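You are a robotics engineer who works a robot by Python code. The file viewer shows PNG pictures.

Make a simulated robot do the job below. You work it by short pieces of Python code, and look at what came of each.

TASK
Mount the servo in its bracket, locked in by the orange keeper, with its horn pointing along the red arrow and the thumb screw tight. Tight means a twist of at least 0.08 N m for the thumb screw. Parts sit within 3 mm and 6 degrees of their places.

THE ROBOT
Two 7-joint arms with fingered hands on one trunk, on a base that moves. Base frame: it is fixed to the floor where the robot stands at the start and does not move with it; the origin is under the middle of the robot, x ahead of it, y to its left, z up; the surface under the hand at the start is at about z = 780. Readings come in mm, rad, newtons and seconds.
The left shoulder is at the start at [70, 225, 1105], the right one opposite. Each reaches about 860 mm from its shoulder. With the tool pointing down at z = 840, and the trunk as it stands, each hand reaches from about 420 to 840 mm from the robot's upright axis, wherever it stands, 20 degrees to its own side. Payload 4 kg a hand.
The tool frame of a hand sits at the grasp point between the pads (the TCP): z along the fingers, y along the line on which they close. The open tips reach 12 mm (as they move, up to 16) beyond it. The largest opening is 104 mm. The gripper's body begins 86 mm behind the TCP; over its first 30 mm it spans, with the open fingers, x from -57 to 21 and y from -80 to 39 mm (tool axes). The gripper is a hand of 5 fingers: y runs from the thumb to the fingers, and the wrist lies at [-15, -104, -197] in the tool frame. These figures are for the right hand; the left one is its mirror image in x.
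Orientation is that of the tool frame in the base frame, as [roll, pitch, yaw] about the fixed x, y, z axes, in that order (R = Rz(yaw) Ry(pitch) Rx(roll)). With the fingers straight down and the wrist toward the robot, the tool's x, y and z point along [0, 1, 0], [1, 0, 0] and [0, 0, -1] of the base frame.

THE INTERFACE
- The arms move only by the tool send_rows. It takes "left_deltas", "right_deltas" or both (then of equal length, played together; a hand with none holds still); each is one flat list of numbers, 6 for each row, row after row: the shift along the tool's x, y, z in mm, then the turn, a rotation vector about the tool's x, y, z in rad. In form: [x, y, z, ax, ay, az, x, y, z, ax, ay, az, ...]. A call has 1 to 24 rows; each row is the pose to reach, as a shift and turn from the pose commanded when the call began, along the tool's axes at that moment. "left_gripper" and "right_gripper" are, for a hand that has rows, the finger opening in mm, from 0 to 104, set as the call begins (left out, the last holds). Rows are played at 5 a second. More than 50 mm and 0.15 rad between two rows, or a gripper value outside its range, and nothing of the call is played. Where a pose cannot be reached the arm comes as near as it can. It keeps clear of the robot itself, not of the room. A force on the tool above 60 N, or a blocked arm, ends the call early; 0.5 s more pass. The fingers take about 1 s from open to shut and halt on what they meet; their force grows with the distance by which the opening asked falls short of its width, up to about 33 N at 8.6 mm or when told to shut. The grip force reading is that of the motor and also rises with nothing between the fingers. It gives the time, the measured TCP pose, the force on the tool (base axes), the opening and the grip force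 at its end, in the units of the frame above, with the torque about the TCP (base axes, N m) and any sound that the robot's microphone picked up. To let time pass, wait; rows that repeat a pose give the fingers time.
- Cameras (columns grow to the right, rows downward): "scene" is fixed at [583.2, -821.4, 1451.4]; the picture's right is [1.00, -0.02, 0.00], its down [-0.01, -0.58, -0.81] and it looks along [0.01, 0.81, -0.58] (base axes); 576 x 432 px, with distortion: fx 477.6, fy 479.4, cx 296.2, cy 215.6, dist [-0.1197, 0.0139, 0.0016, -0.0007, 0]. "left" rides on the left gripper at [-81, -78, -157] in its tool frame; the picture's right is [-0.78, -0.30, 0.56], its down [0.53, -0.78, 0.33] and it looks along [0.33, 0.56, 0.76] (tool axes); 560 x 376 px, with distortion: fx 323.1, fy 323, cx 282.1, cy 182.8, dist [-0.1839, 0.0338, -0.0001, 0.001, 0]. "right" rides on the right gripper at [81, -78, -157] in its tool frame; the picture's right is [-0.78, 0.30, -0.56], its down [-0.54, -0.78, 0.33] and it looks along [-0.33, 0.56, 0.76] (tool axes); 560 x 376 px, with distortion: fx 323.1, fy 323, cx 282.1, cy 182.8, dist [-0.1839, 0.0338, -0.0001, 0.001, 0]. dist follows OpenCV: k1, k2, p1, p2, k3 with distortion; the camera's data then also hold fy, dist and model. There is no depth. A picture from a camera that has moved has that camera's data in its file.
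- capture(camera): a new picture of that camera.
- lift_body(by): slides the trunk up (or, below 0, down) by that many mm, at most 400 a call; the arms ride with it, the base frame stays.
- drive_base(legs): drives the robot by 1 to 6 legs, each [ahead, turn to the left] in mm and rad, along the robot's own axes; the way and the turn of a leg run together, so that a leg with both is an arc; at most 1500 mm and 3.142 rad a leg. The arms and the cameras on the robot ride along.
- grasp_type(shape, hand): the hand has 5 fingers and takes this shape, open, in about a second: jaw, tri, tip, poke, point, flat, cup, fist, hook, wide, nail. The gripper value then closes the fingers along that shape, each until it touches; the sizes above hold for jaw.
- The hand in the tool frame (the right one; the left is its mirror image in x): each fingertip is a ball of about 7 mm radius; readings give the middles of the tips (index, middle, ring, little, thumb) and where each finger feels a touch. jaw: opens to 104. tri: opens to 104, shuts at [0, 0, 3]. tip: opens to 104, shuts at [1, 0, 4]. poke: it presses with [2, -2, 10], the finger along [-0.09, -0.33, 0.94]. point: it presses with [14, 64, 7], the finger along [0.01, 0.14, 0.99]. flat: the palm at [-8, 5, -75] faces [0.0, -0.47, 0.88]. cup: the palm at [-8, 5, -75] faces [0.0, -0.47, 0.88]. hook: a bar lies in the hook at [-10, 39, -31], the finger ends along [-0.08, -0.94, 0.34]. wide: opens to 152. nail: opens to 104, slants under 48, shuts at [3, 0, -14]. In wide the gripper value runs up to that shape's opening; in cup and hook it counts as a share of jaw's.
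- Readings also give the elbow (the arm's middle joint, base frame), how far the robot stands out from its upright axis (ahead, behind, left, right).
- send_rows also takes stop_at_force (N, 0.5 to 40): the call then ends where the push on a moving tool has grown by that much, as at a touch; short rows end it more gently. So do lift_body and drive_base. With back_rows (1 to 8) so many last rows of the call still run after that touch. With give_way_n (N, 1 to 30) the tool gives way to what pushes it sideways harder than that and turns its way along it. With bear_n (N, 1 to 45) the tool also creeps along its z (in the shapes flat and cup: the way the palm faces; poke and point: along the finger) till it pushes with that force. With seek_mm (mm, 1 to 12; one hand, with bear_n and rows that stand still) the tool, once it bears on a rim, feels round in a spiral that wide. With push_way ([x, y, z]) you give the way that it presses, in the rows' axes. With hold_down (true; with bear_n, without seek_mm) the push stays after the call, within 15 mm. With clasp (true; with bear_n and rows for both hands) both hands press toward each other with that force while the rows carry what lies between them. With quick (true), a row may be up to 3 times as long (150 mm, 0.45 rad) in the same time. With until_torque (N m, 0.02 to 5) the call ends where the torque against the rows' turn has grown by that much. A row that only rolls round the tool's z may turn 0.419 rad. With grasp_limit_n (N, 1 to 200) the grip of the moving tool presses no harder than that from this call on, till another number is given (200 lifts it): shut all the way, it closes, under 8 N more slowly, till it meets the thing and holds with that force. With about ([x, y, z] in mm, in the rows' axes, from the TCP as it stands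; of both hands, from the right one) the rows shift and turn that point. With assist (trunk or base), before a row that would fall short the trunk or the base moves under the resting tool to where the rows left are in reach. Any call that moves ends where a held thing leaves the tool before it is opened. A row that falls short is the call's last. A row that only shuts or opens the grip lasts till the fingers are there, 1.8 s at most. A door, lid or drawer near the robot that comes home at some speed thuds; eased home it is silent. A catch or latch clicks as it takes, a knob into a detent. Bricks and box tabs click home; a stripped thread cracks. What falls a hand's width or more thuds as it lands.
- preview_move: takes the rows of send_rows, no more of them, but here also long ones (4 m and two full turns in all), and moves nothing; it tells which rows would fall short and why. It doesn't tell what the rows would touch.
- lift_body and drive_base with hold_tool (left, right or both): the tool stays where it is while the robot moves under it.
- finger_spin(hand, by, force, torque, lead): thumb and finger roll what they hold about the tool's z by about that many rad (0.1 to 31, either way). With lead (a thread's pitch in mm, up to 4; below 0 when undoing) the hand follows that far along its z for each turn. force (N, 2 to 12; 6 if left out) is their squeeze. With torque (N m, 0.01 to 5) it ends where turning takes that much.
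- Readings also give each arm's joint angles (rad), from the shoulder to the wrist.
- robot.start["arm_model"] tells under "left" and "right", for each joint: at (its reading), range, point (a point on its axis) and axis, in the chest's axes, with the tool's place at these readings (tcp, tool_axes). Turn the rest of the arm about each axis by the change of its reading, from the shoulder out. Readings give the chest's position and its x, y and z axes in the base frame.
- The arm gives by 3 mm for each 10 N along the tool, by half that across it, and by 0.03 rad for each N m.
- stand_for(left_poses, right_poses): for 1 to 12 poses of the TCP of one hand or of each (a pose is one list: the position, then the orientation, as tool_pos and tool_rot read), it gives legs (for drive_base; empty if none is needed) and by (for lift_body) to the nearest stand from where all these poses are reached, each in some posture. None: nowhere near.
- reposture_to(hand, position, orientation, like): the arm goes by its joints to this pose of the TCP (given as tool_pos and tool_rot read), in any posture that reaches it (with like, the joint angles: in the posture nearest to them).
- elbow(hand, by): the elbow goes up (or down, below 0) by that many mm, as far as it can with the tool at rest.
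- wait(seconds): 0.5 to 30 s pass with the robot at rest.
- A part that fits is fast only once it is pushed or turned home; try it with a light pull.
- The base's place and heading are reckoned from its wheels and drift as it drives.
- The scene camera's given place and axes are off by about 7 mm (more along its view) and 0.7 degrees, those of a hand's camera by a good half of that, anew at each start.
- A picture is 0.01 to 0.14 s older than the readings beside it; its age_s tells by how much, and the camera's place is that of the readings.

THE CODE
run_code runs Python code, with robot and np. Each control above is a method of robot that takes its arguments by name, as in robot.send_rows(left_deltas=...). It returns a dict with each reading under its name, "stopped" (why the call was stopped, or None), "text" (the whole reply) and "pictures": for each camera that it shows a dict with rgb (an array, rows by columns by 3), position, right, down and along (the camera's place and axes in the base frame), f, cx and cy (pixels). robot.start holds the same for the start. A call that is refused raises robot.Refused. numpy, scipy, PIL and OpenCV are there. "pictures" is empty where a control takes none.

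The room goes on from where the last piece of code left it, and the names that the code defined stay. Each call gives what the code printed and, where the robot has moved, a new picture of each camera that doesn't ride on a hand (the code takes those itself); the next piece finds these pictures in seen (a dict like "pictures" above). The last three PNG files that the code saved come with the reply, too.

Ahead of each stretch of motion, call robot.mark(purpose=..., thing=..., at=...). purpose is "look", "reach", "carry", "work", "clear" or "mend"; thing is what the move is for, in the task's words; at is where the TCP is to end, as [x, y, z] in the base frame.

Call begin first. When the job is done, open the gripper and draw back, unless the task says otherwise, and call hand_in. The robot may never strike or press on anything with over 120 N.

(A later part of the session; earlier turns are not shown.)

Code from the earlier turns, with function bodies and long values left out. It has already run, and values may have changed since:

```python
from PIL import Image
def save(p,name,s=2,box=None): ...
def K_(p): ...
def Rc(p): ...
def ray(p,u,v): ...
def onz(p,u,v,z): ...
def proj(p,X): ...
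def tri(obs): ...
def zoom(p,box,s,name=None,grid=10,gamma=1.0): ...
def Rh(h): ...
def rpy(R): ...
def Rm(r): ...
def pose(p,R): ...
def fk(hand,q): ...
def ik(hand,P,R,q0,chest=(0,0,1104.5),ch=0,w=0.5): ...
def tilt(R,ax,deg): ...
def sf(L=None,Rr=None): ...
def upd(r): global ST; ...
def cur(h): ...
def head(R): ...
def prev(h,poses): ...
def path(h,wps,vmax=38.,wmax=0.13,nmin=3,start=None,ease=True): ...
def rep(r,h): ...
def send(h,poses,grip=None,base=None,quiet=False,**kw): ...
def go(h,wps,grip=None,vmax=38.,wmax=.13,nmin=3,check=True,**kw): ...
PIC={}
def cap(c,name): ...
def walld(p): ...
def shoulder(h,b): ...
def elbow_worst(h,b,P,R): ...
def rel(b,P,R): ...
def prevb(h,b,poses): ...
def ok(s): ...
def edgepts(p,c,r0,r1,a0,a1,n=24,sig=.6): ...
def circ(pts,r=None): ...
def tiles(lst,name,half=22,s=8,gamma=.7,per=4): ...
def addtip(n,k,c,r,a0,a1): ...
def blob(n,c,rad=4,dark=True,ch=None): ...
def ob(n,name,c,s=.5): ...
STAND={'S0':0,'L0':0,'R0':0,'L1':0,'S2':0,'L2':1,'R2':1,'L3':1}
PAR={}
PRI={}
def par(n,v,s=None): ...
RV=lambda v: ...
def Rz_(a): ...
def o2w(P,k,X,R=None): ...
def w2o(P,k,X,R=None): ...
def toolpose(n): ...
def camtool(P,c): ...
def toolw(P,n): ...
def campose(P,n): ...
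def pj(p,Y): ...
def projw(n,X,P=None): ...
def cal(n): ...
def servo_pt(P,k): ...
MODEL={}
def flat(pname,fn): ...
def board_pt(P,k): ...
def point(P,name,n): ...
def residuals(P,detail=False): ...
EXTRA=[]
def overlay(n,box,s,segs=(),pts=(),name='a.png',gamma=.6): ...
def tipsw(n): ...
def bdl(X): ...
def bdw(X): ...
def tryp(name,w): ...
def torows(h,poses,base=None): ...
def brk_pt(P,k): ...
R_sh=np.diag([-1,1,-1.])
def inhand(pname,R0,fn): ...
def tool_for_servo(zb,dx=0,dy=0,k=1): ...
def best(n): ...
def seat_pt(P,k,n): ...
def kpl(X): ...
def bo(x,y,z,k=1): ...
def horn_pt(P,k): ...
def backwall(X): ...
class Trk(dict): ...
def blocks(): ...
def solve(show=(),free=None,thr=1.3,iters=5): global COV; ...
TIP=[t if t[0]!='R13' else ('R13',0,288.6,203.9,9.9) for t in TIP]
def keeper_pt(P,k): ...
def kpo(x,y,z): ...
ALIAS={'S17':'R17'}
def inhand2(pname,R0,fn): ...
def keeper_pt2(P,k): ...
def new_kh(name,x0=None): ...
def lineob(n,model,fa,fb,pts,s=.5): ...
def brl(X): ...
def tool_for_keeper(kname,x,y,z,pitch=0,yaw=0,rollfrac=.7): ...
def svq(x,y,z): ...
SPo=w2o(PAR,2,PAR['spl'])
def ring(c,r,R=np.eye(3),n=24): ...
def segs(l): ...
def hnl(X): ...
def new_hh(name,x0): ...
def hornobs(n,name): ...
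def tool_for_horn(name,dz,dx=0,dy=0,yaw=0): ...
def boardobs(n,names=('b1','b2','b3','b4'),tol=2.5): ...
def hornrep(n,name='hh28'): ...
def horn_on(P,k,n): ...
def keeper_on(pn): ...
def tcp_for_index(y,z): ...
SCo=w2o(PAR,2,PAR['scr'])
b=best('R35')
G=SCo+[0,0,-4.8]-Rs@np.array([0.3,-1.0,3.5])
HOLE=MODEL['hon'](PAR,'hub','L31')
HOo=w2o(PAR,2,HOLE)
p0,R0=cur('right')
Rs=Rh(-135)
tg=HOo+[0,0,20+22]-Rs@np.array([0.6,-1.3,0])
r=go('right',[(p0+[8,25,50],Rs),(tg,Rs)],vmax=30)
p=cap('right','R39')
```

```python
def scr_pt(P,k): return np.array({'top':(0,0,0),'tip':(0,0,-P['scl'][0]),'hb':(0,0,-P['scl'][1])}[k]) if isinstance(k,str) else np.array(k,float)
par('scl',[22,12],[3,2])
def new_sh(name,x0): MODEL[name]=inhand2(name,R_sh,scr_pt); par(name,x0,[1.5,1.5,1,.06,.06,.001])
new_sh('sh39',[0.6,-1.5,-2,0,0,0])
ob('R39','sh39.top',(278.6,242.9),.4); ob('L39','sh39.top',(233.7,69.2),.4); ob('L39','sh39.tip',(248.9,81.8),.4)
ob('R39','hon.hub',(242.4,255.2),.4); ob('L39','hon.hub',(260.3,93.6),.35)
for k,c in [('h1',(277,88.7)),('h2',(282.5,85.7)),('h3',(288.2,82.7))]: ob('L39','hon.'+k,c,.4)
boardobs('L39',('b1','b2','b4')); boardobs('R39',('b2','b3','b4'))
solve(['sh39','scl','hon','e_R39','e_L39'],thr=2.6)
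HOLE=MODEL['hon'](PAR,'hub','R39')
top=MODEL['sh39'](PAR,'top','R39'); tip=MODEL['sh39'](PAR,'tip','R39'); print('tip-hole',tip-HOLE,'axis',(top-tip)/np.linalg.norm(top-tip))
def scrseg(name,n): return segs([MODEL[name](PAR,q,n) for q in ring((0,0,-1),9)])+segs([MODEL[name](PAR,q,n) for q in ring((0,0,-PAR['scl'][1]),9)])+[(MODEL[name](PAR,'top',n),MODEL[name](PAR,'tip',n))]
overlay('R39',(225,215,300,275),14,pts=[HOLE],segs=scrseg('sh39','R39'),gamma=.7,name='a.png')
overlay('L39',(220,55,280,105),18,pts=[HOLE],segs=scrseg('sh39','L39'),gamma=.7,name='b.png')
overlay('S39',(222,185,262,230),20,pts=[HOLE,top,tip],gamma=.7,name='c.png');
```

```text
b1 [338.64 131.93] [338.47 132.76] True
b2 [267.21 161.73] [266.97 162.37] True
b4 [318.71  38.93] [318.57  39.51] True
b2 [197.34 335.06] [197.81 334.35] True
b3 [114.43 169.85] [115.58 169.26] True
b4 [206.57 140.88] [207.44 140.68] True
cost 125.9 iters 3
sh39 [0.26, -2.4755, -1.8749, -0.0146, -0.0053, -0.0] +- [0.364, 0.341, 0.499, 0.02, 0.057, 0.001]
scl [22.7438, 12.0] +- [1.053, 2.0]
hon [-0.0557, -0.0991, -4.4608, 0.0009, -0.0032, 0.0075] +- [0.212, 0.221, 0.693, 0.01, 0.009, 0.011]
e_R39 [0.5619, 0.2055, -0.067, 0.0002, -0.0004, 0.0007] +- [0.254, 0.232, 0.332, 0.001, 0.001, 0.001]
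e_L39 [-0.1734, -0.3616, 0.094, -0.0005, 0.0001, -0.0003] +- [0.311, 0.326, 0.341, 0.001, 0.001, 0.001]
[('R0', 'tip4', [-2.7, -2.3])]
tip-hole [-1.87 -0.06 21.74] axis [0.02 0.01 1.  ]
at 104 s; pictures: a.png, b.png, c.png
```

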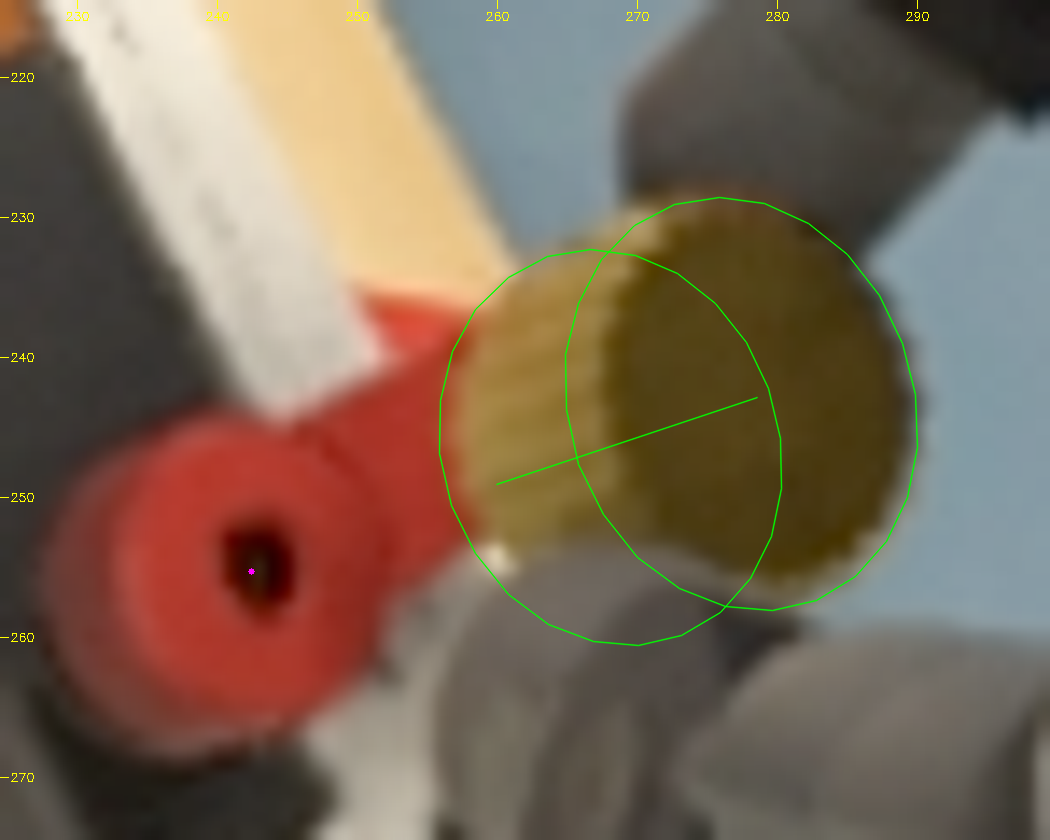

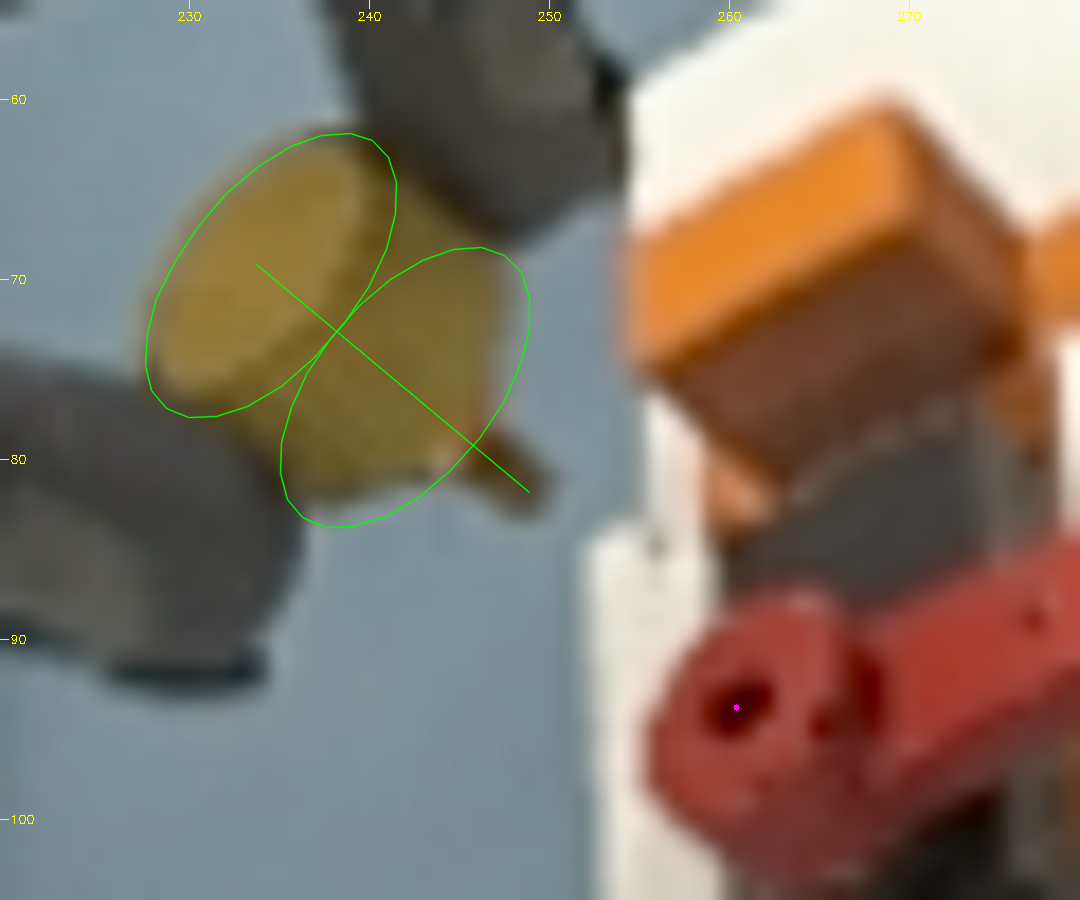

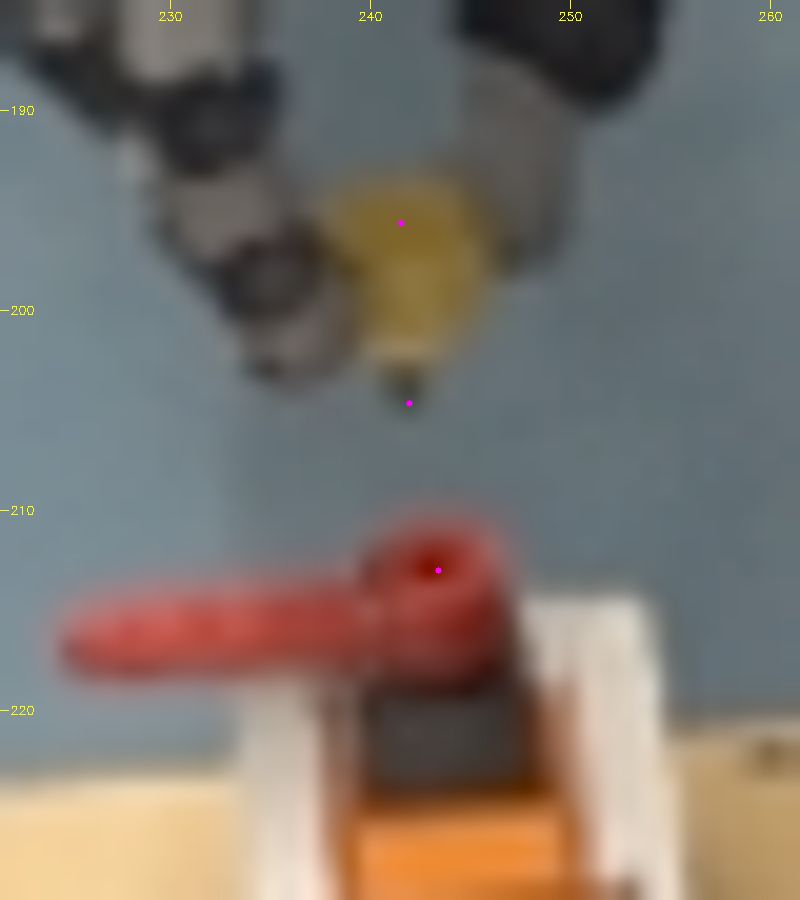

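```python
def tool_for_screw(name,dz,Rt,dx=0,dy=0):
    d=PAR[name]; tipt=d[:3]+RV(d[3:])@R_sh@np.array([0,0,-PAR['scl'][0]])
    return w2o(PAR,2,HOLE+[dx,dy,dz])-Rt@tipt,Rt
b=best('R39')
ps=[tool_for_screw('sh39',d,Rs) for d in (19,14,9,5.5,3.5,3)]
r=send('right',ps,base=b)
p=cap('right','R40'); STAND['R40']=2; cap('scene','S40'); STAND['S40']=0; cap('left','L40'); STAND['L40']=2; ALIAS['S40']='R40'; ALIAS['L40']='R40'
PAR['e_L40']=PAR['e_L39'].copy(); PRI['e_L40']=PRI['e_L39']; EXTRA.append(lambda P:(toolw(P,'L40')[0]-toolw(P,'L39')[0])/.5)
boardobs('R40',('b2','b3','b4')); boardobs('L40',('b1','b2','b4')); ob('L40','hon.hub',(260.3,93.6),.5)
solve(['e_R40','e_L40'],thr=2.8)
top=MODEL['sh39'](PAR,'top','R40'); tip=MODEL['sh39'](PAR,'tip','R40'); print('tip-hole',tip-HOLE)
overlay('L40',(232,65,282,110),20,pts=[HOLE,top,tip],gamma=.6,name='b.png')
overlay('S40',(222,190,262,230),20,pts=[HOLE,top,tip],gamma=.7,name='c.png')
overlay('R40',(230,215,305,275),12,pts=[HOLE,top],gamma=.7,name='a.png');
```

```text
t=105.2 stop=None right p=[461.9  18.4 872. ] head=-134.9 z=[-0.  0. -1.] F=[-0.2, -0.3, -0.5] T=[-0.03, 0.02, -0.02] w=11.0 gf=5.3
    right_touch: [[0.4, 7.7, 5.3], -, -, -, [0.9, -10.9, 3.2]]
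b2 [209.08 335.37] [209.6  334.59] True
b3 [121.19 160.  ] [122.21 159.04] True
b4 [217.27 131.48] [217.82 130.92] True
b1 [338.34 132.73] [338.51 133.  ] True
b2 [266.89 162.38] [266.93 162.3 ] True
b4 [318.54  39.63] [318.49  39.62] True
cost 128.7 iters 3
e_R40 [0.4715, 0.3129, -0.1779, 0.0004, -0.0002, 0.0005] +- [0.249, 0.234, 0.334, 0.001, 0.001, 0.001]
e_L40 [-0.0749, -0.2528, 0.0944, -0.0004, 0.0002, -0.0003] +- [0.283, 0.291, 0.303, 0.001, 0.001, 0.001]
[]
tip-hole [ 0.38 -0.24  1.74]
at 105 s; pictures: scene, b.png, c.png, a.png
```

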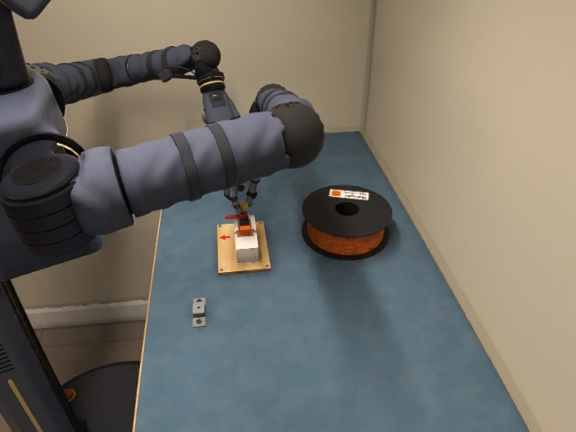

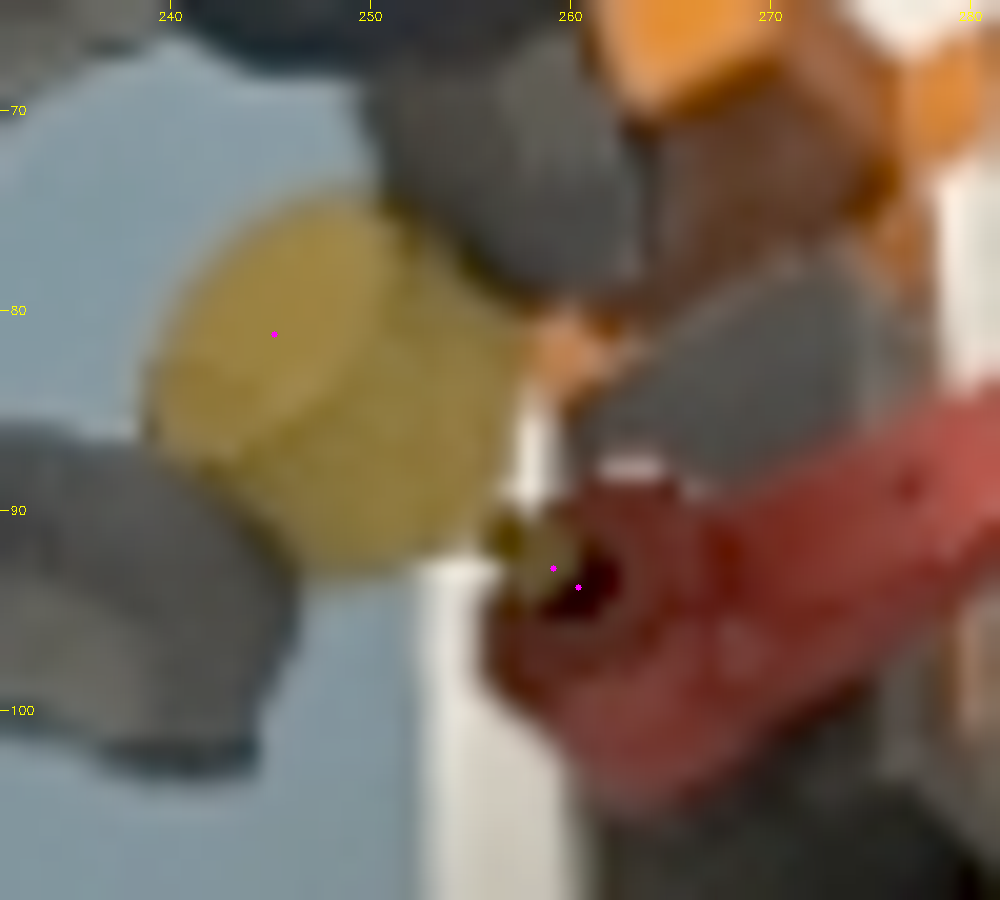

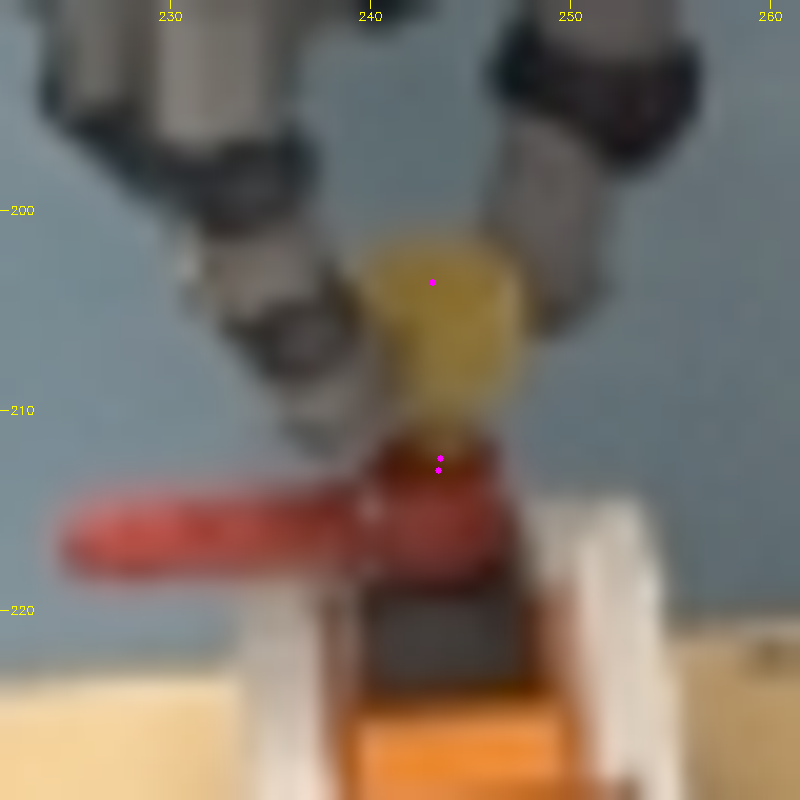

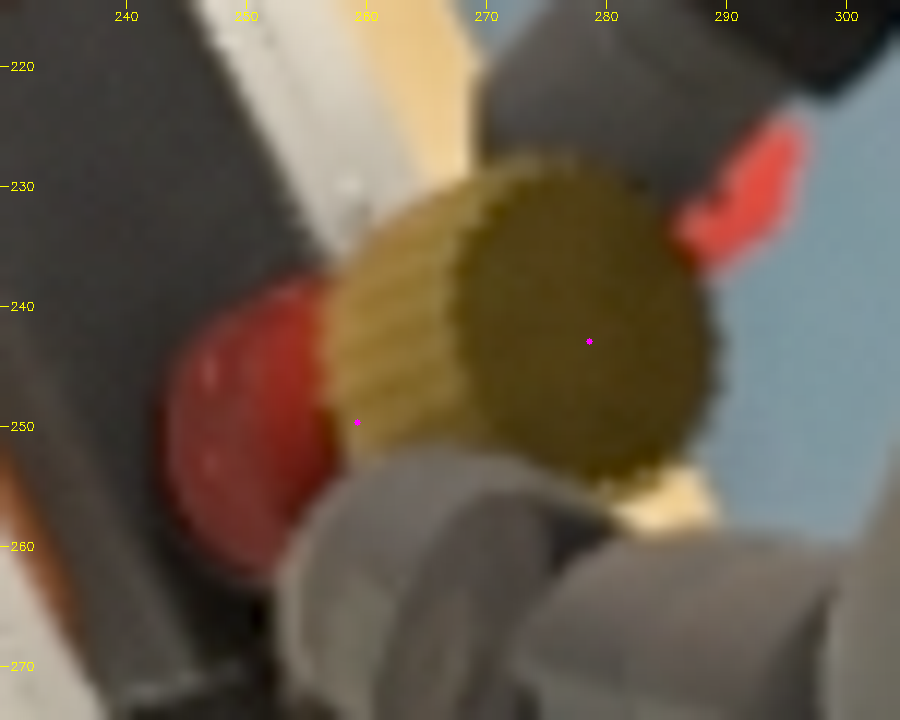

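```python
b=best('R40')
ps=[tool_for_screw('sh39',d,Rs) for d in (1,-.5,-2,-3.5,-5,-6.5,-8)]
r=send('right',ps,base=b,stop_at_force=2); print(r['right_fingertips'])
def scrlook(i):
    R_,L_,S_='R%d'%i,'L%d'%i,'S%d'%i
    cap('right',R_); cap('left',L_); cap('scene',S_); STAND[R_]=STAND[L_]=2; STAND[S_]=0; ALIAS[L_]=ALIAS[S_]=R_
    PIC[L_]['tpm']=PIC['L40']['tpm']; PAR['e_'+L_]=PAR['e_L40'].copy(); PRI['e_'+L_]=PRI['e_L39']
    print('tip-hole (if held as before)',MODEL['sh39'](PAR,'tip',R_)-HOLE)
    ax=[HOLE+[0,0,z] for z in (0,10,15,20)]
    a=overlay(L_,(232,65,302,112),14,pts=ax+[point(PAR,'hon.'+k,L_) for k in 'h1 h2 h3'.split()],gamma=.6,name=None)
    c=overlay(S_,(220,192,260,228),18.28,pts=ax,gamma=.7,name=None)
    h=min(len(a),len(c)); Image.fromarray(np.hstack([a[:h],c[:h]])).save('b.png')
    overlay(R_,(230,205,315,285),10,pts=ax,gamma=.7,name='a.png')
scrlook(41)
```

```text
t=107.1 stop=stopped in row 7 (right hand): the force on the tool changed by as much as was asked; the commanded pose now lies on the row's line, as far along as the tool got right p=[462.5  18.9 866.4] head=-134.9 z=[-0.  0. -1.] F=[0.1, 0.1, 0.9] T=[0.02, 0.01, -0.02] w=11.7 gf=4.7
    right_touch: [[0.3, 7.7, 4.2], -, -, -, [1.1, -10.9, 3.2]]
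[[1.3, 12.0, 4.9], [-8.4, -2.0, -57.3], [-25.0, -4.9, -64.0], [-36.5, -6.5, -69.1], [0.2, -16.0, 3.3]]
tip-hole (if held as before) [-0.18 -0.39 -4.23]
at 107 s; pictures: scene, b.png, a.png
```

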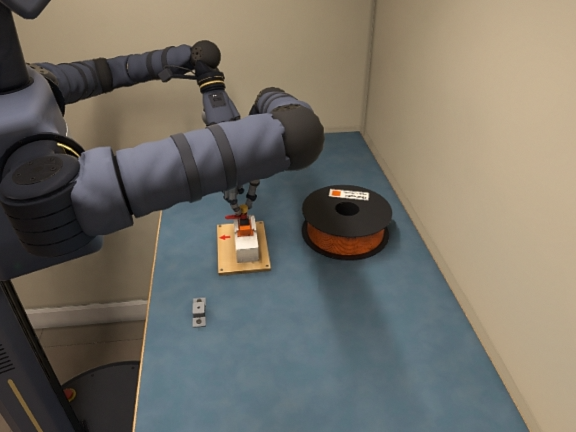

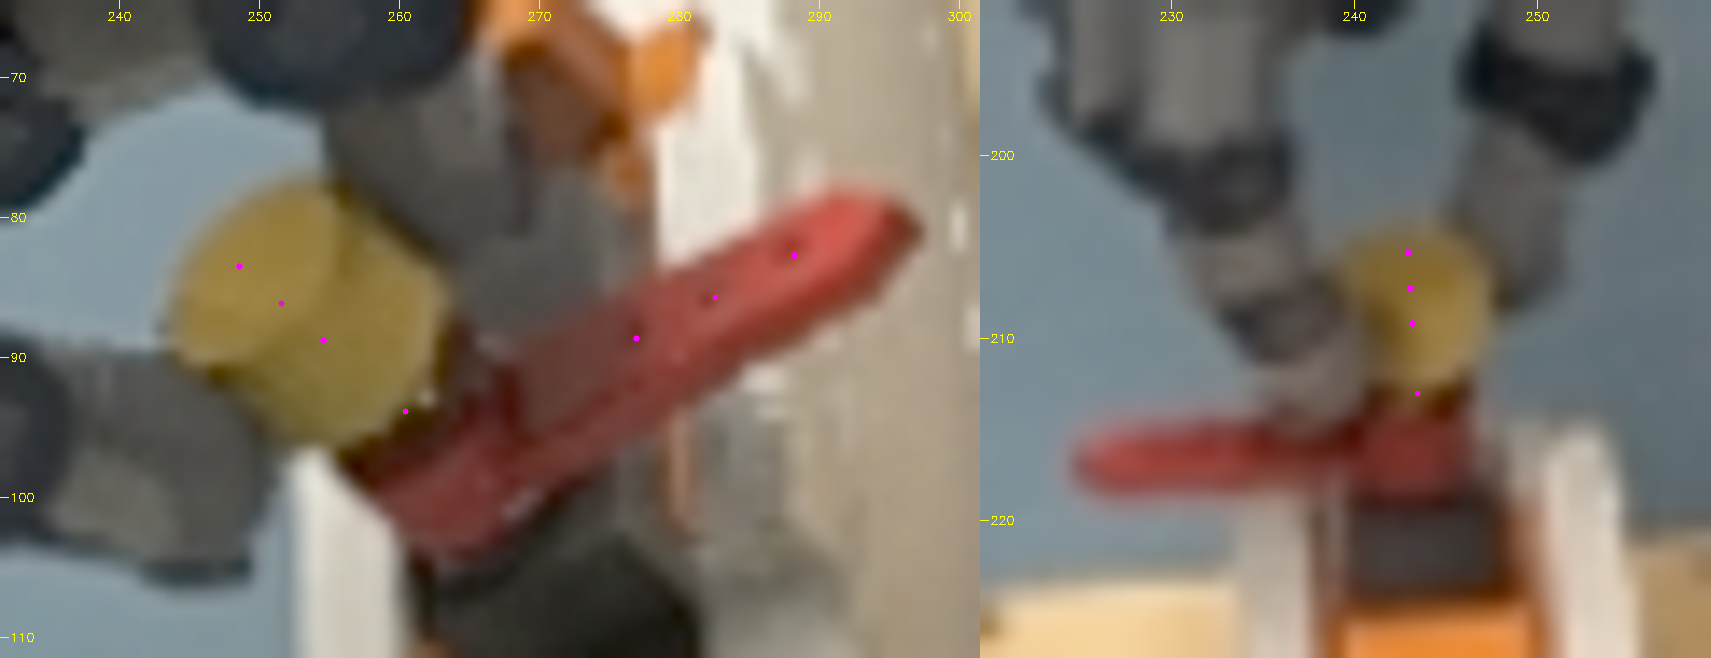

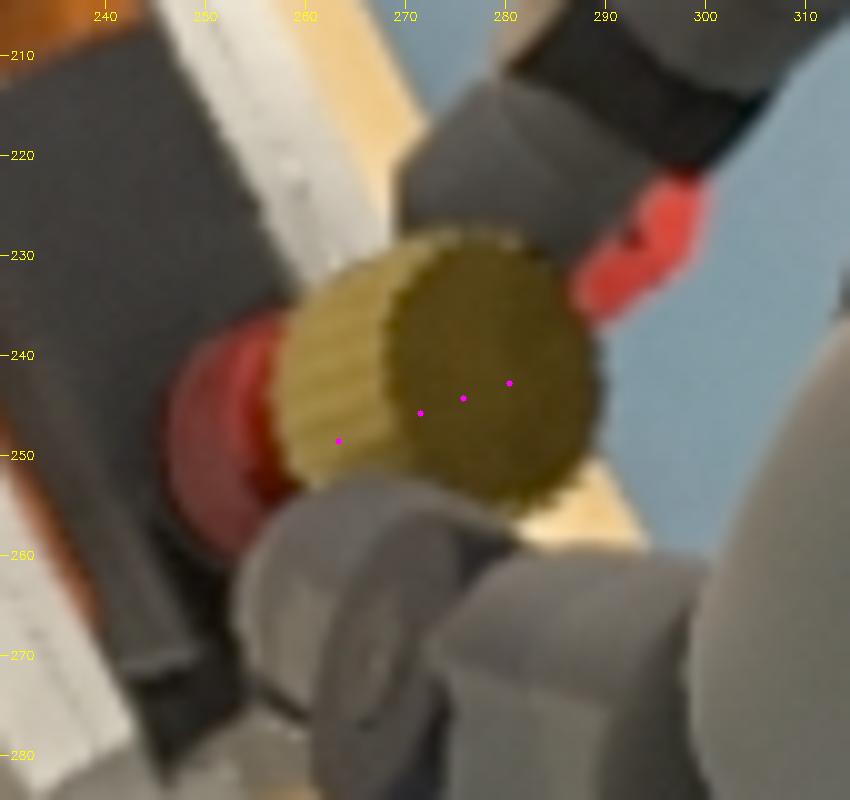

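```python
robot.mark(purpose='work',thing='thumb screw',at=[float(x) for x in cur('right')[0]-[0,0,4]])
r=upd(robot.finger_spin(hand='right',by=6.3,force=5,torque=0.12,lead=0.8)); rep(r,'right')
print([l for l in r['text'].split('\n') if not l.startswith(('left','chest'))])
scrlook(42)
```

```text
t=125.7 stop=None right p=[462.2  18.1 865. ] head=-135.0 z=[ 0.01  0.   -1.  ] F=[0.3, 1.0, 1.1] T=[0.0, 0.0, -0.03] w=17.0 gf=0.1
    fingers rolled: 6.37
['time_s: 125.7', 'right_tool_pos: [462.2, 18.1, 865.0]', 'right_tool_rot: [-3.137, -0.002, -0.786]', 'right_contact_force: [0.3, 1.0, 1.1]', 'right_torque: [0.0, 0.0, -0.03]', 'right_gripper_width: 17.0', 'right_gripper_force: 0.1', 'right_shape: tip', 'right_fingertips: [[5.9, 15.9, 5.2], [-8.0, -3.2, -50.2], [-25.1, -5.8, -58.2], [-35.5, -7.0, -64.6], [-4.6, -18.8, 2.6]]', 'right_joint angles: [1.656, 0.148, -1.852, 1.419, -0.908, 1.682, 0.972]', 'right_elbow: [574.1, -197.4, 1133.4]', 'trunk travel left (down, up): [-610.0, 330.0]', 'robot x, y, heading: [101.0, -187.5, 0.557]', 'stands out: [574.0, 270.0, 567.0, 325.0]', 'stops so far: 1', 'fingers rolled: 6.37', 'strokes: 9']
tip-hole (if held as before) [ 0.44 -0.61 -5.87]
at 126 s; pictures: scene, b.png, a.png
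```

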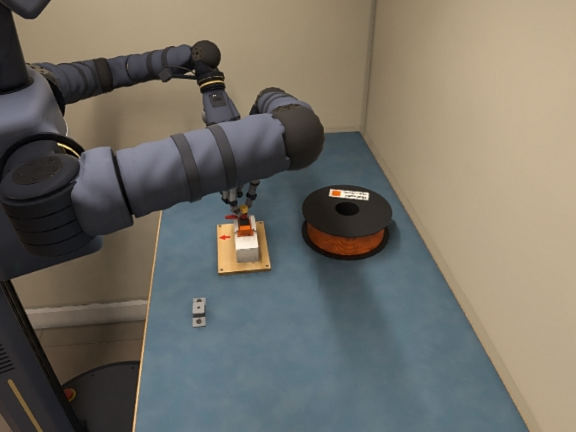

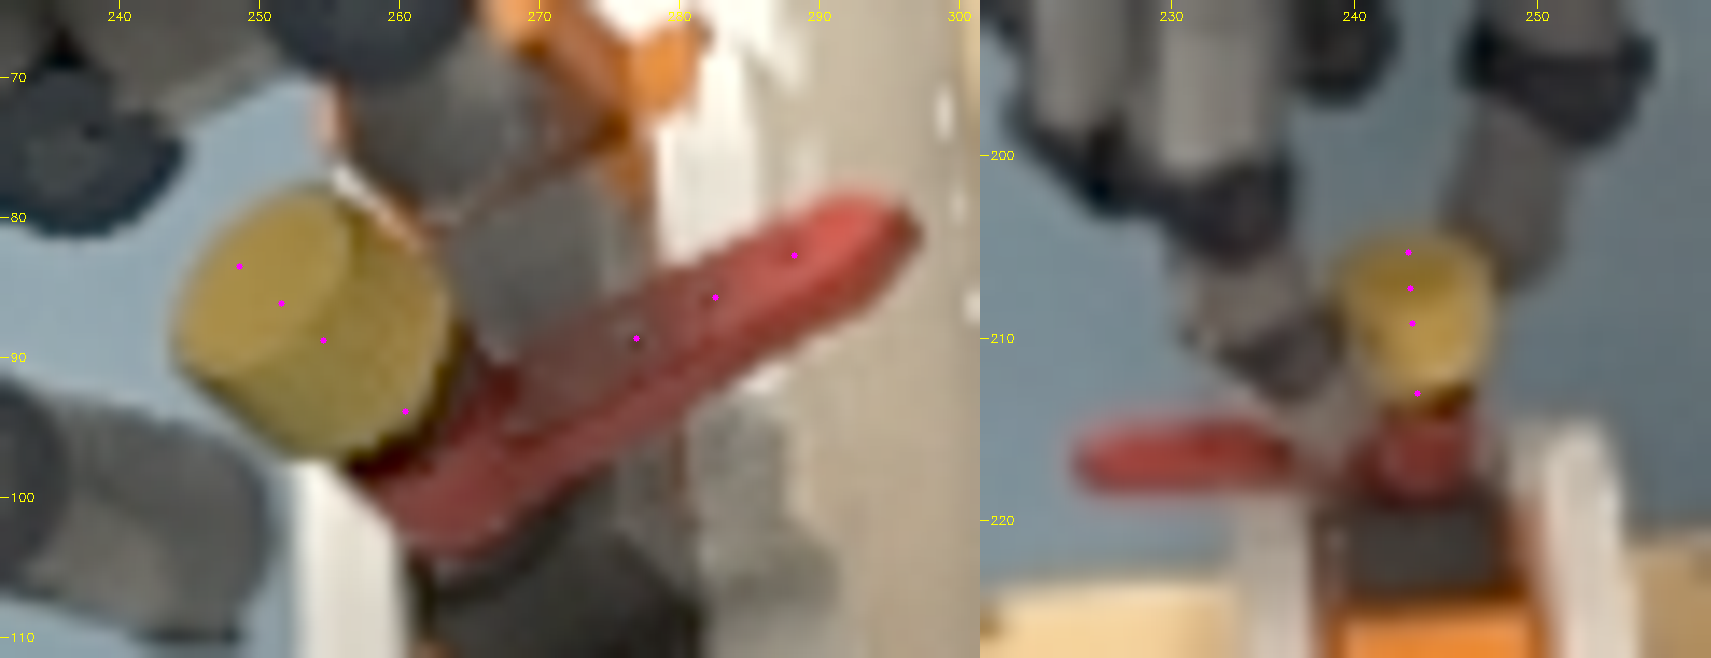

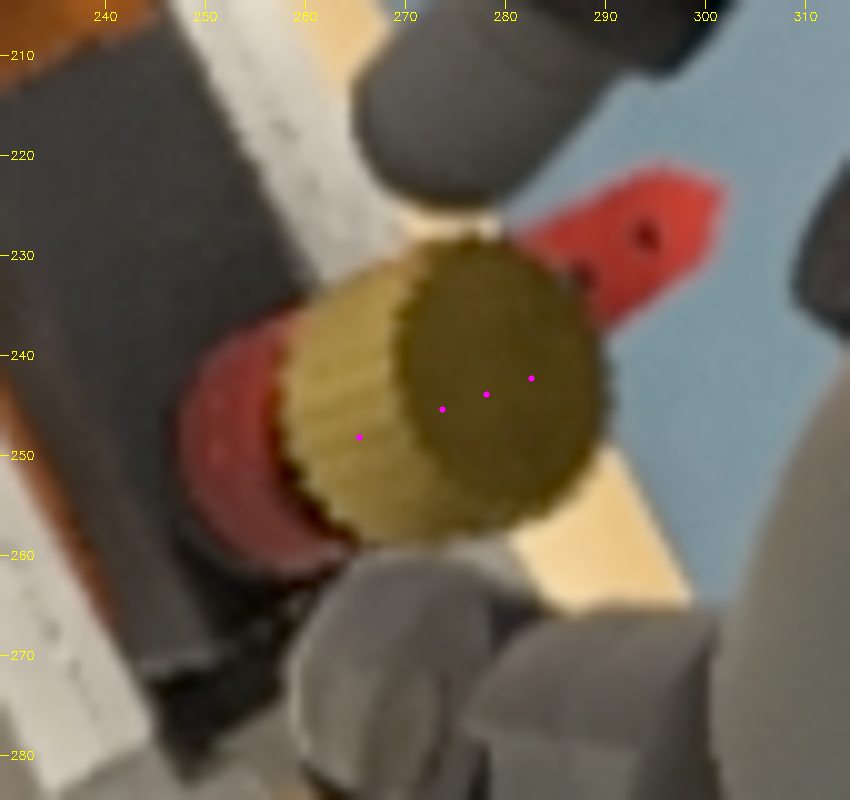

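```python
def headcent(n,box=(236,70,272,104)):
    I=PIC[n]['rgb'][box[1]:box[3],box[0]:box[2]].astype(float); r_,g_,b_=I[...,0],I[...,1],I[...,2]
    w=np.clip(((g_-b_)/(r_+g_+b_+10)-.07)/.1,0,1)*np.clip((g_/(r_+1)-.6)/.1,0,1)*np.clip((r_-35)/15,0,1)
    vv,uu=np.mgrid[box[1]:box[3],box[0]:box[2]]; return np.array([(w*uu).sum(),(w*vv).sum(),w.sum()**2])/w.sum()
print(headcent('L41'),headcent('L42'))
r=upd(robot.finger_spin(hand='right',by=21,force=6,torque=0.13,lead=0.75)); rep(r,'right')
print([l for l in r['text'].split('\n') if not l.startswith(('left','chest'))])
scrlook(43); print(headcent('L43'))
```

```text
[253.88  87.12 261.96] [254.22  87.93 267.79]
t=185.8 stop=the twist at the wrist rose to the torque asked for right p=[462.   15.8 861.7] head=-114.4 z=[ 0.01  0.   -1.  ] F=[-0.6, 0.4, 0.3] T=[0.05, 0.04, -0.01] w=36.0 gf=0.1
    fingers rolled: 13.771
['time_s: 185.8', 'right_tool_pos: [462.0, 15.8, 861.7]', 'right_tool_rot: [-3.137, -0.006, -0.426]', 'right_contact_force: [-0.6, 0.4, 0.3]', 'right_torque: [0.05, 0.04, -0.01]', 'right_gripper_width: 36.0', 'right_gripper_force: 0.1', 'right_shape: tip', 'right_fingertips: [[0.1, 25.3, 4.4], [-9.2, -3.9, -46.4], [-25.6, -7.7, -54.9], [-37.0, -7.6, -61.7], [0.4, -24.7, 2.7]]', 'right_joint angles: [1.651, 0.077, -1.848, 1.424, -1.03, 1.805, 0.726]', 'right_elbow: [562.6, -175.2, 1133.4]', 'trunk travel left (down, up): [-610.0, 330.0]', 'robot x, y, heading: [101.0, -187.5, 0.557]', 'stands out: [548.0, 270.0, 568.0, 308.0]', 'stops so far: 1', 'fingers rolled: 13.771', 'strokes: 18', 'stopped: the twist at the wrist rose to the torque asked for']
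tip-hole (if held as before) [-0.35 -1.55 -9.  ]
[255.08  88.8  275.35]
at 186 s; pictures: scene, b.png, a.png
```

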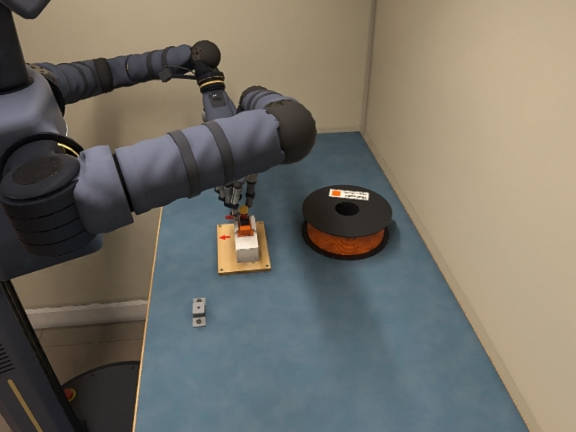

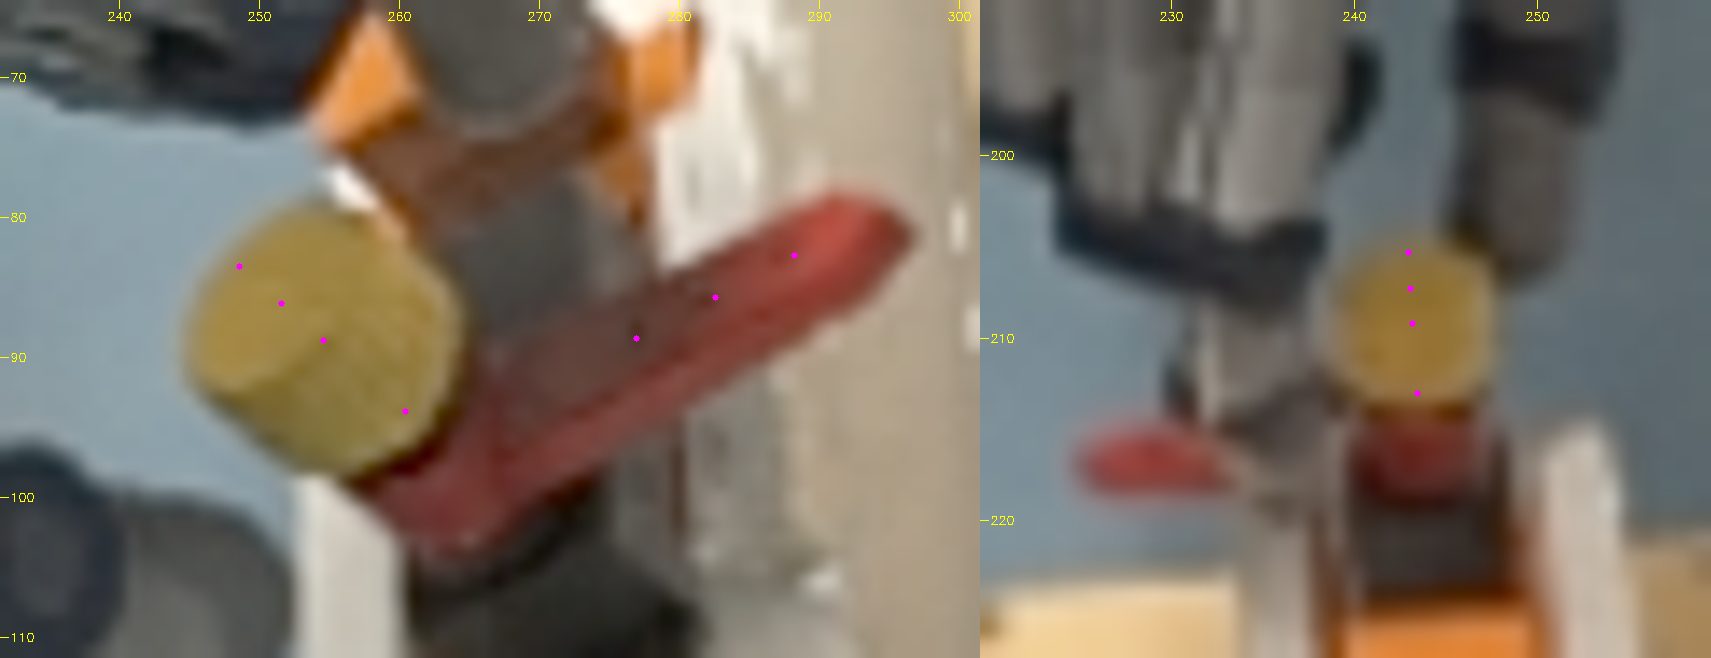

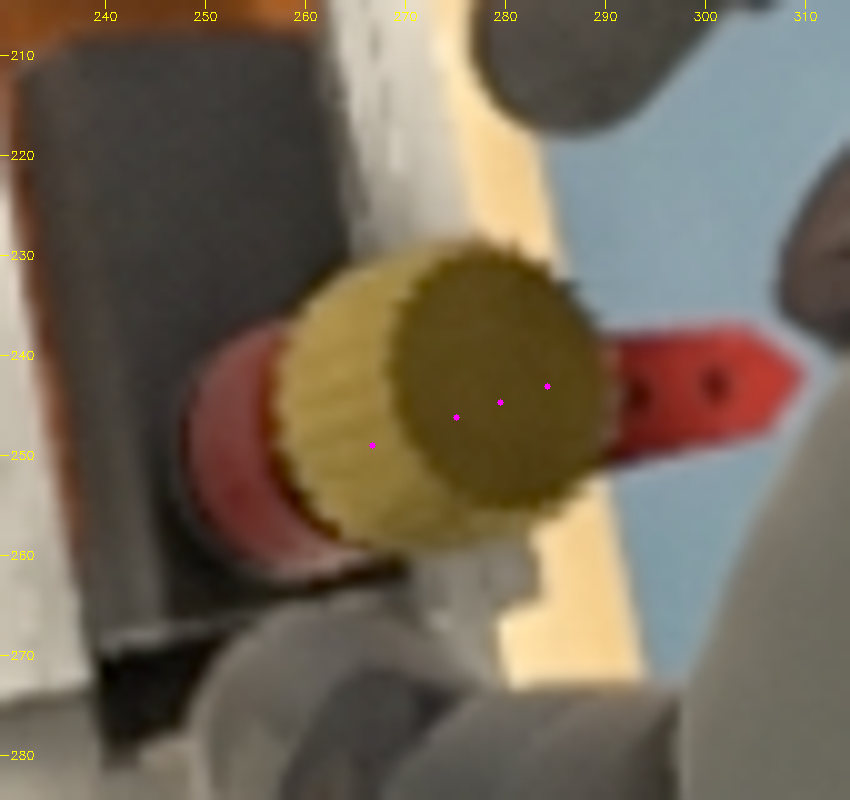

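```python
p0,R0=cur('right')
robot.mark(purpose='clear',thing='thumb screw',at=[520,-110,960])
r=go('right',[(p0+[0,0,35],R0),((520,-110,960),Rh(-100))],vmax=32,grip=60); print(r['right_elbow'])
for c,n in [('left','L44'),('right','R44'),('scene','S44')]: cap(c,n); STAND[n]=2 if c!='scene' else 0
PIC['L44']['tpm']=PIC['L40']['tpm']; PAR['e_L44']=PAR['e_L40'].copy(); PRI['e_L44']=PRI['e_L39']
overlay('L44',(235,30,355,180),7,pts=[point(PAR,'hon.'+k,'L44') for k in 'h1 h2 h3'.split()]+[point(PAR,'kon.'+k,'L44') for k in ['BL','FL','pL']]+[PAR['arrowtip']],gamma=.7,name='a.png')
zoom(PIC['S44'],(205,190,285,280),11,'b.png',gamma=.8); save(PIC['R44'],'c.png')
```

```text
t=187.9 stop=None right p=[ 519.2 -109.7  960.4] head=-100.4 z=[ 0.  0. -1.] F=[-0.2, -0.1, 0.0] T=[0.05, 0.03, 0.02] w=58.0 gf=0.0
[571.4, -296.0, 1257.1]
at 188 s; pictures: scene, a.png, b.png, c.png
```

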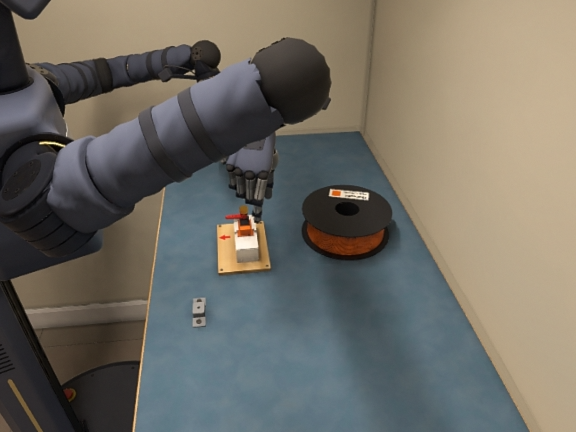

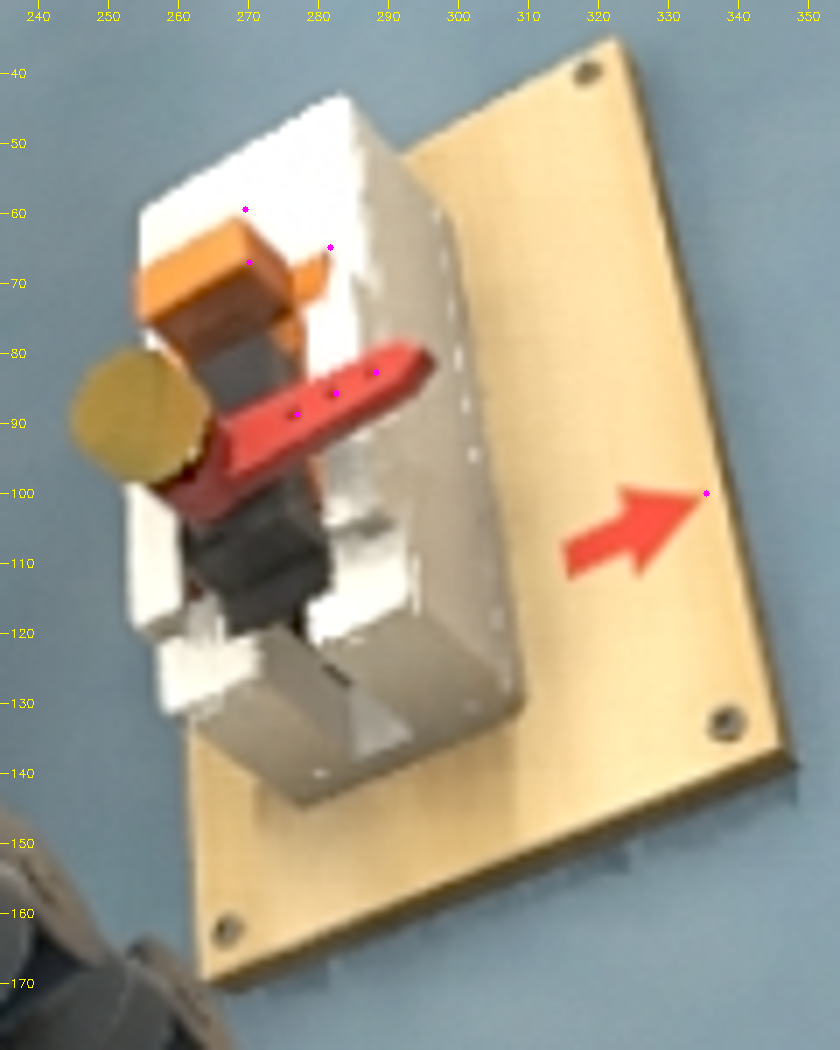

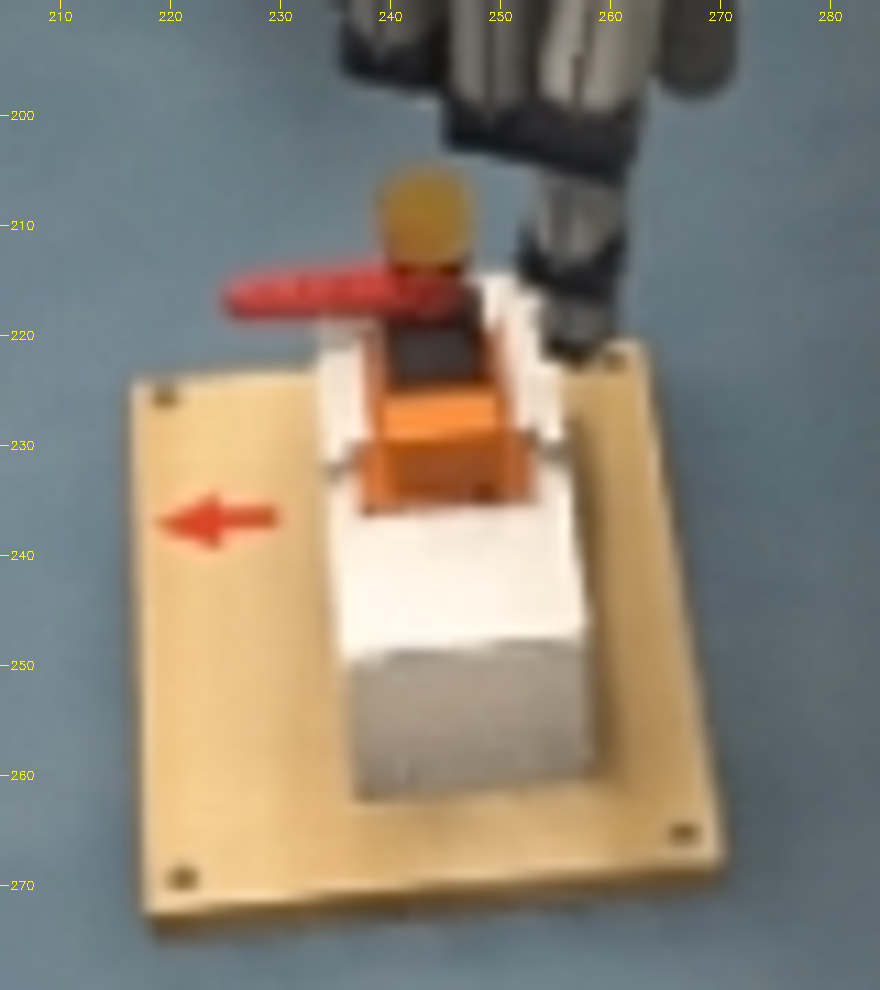

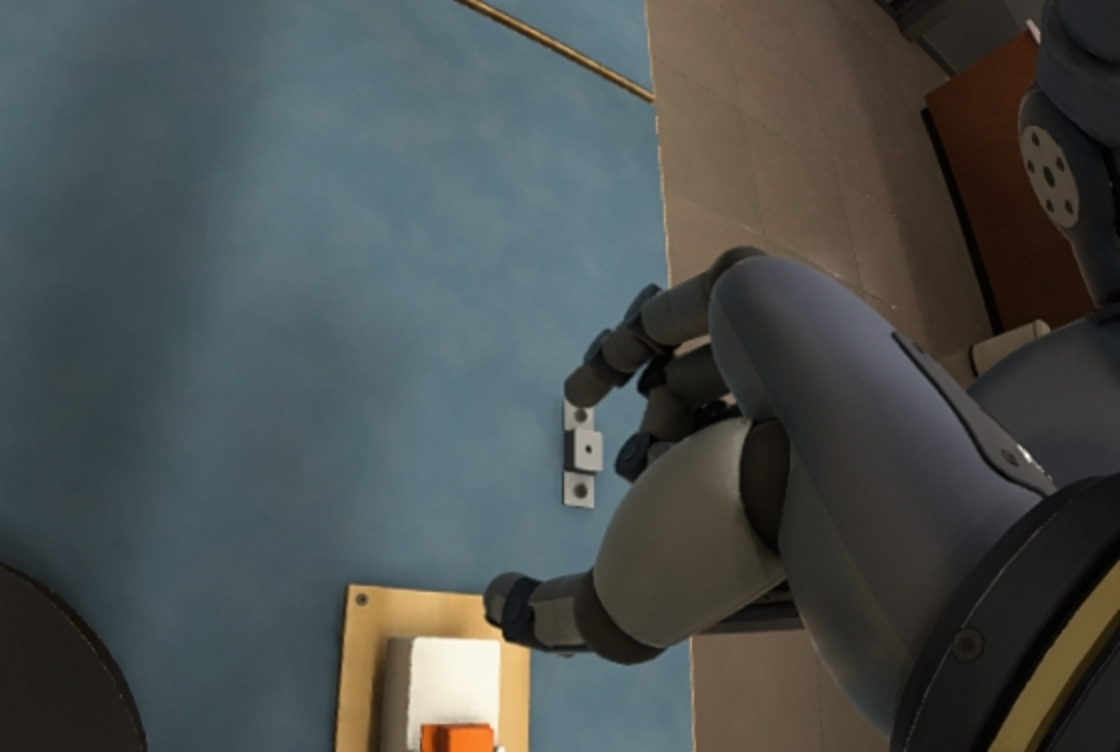

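```python
def orange(n,box):
    I=PIC[n]['rgb'][box[1]:box[3],box[0]:box[2]].astype(float); r_,g_,b_=I[...,0],I[...,1],I[...,2]
    return np.clip((r_-b_)/(r_+g_+b_+10)/.4,0,1)
for n in ['S22','S39','S41','S42','S43','S44']:
    w=orange(n,(239,231,251,241)); print(n,'rear edge v',round(230.5+np.clip((w-w[-2:].mean())/(1-w[-2:].mean()),0,1).sum(0).mean(),2))
a=zoom(PIC['L39'],(248,52,302,100),13,gamma=.7);b=zoom(PIC['L44'],(248,52,302,100),13,gamma=.7)
Image.fromarray(np.hstack([a,b])).save('a.png')
overlay('R44',(185,310,265,376),12,pts=[point(PAR,'kon.'+k,'R44') for k in ['BL','BR','pL','pR']]+[point(PAR,'br.'+k,'R44') for k in ['p0+','p0-']],gamma=.9,name='b.png')
hs=[blob('L44',projw('L44',point(PAR,'hon.'+k,'L44'))[0],2.2,ch=(1,0,0)) for k in ['h1','h2','h3']]
zarm=point(PAR,'hon.h1','L44')[2]; Q=[brl(onz(cal('L44'),*x,zarm)) for x in hs]; print(Q)
d=Q[2]-brl(HOLE); print('horn off arrow, deg',np.degrees(np.arctan2(-d[1],-d[0])))
```

```text
S22 rear edge v 235.35
S39 rear edge v 235.76
S41 rear edge v 235.74
S42 rear edge v 235.74
S43 rear edge v 235.83
S44 rear edge v 235.77
[array([-17.3 ,  31.48,  19.09]), array([-24.18,  31.05,  19.09]), array([-31.07,  30.91,  19.09])]
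horn off arrow, deg 2.287075384739686
at 188 s; pictures: a.png, b.png
```

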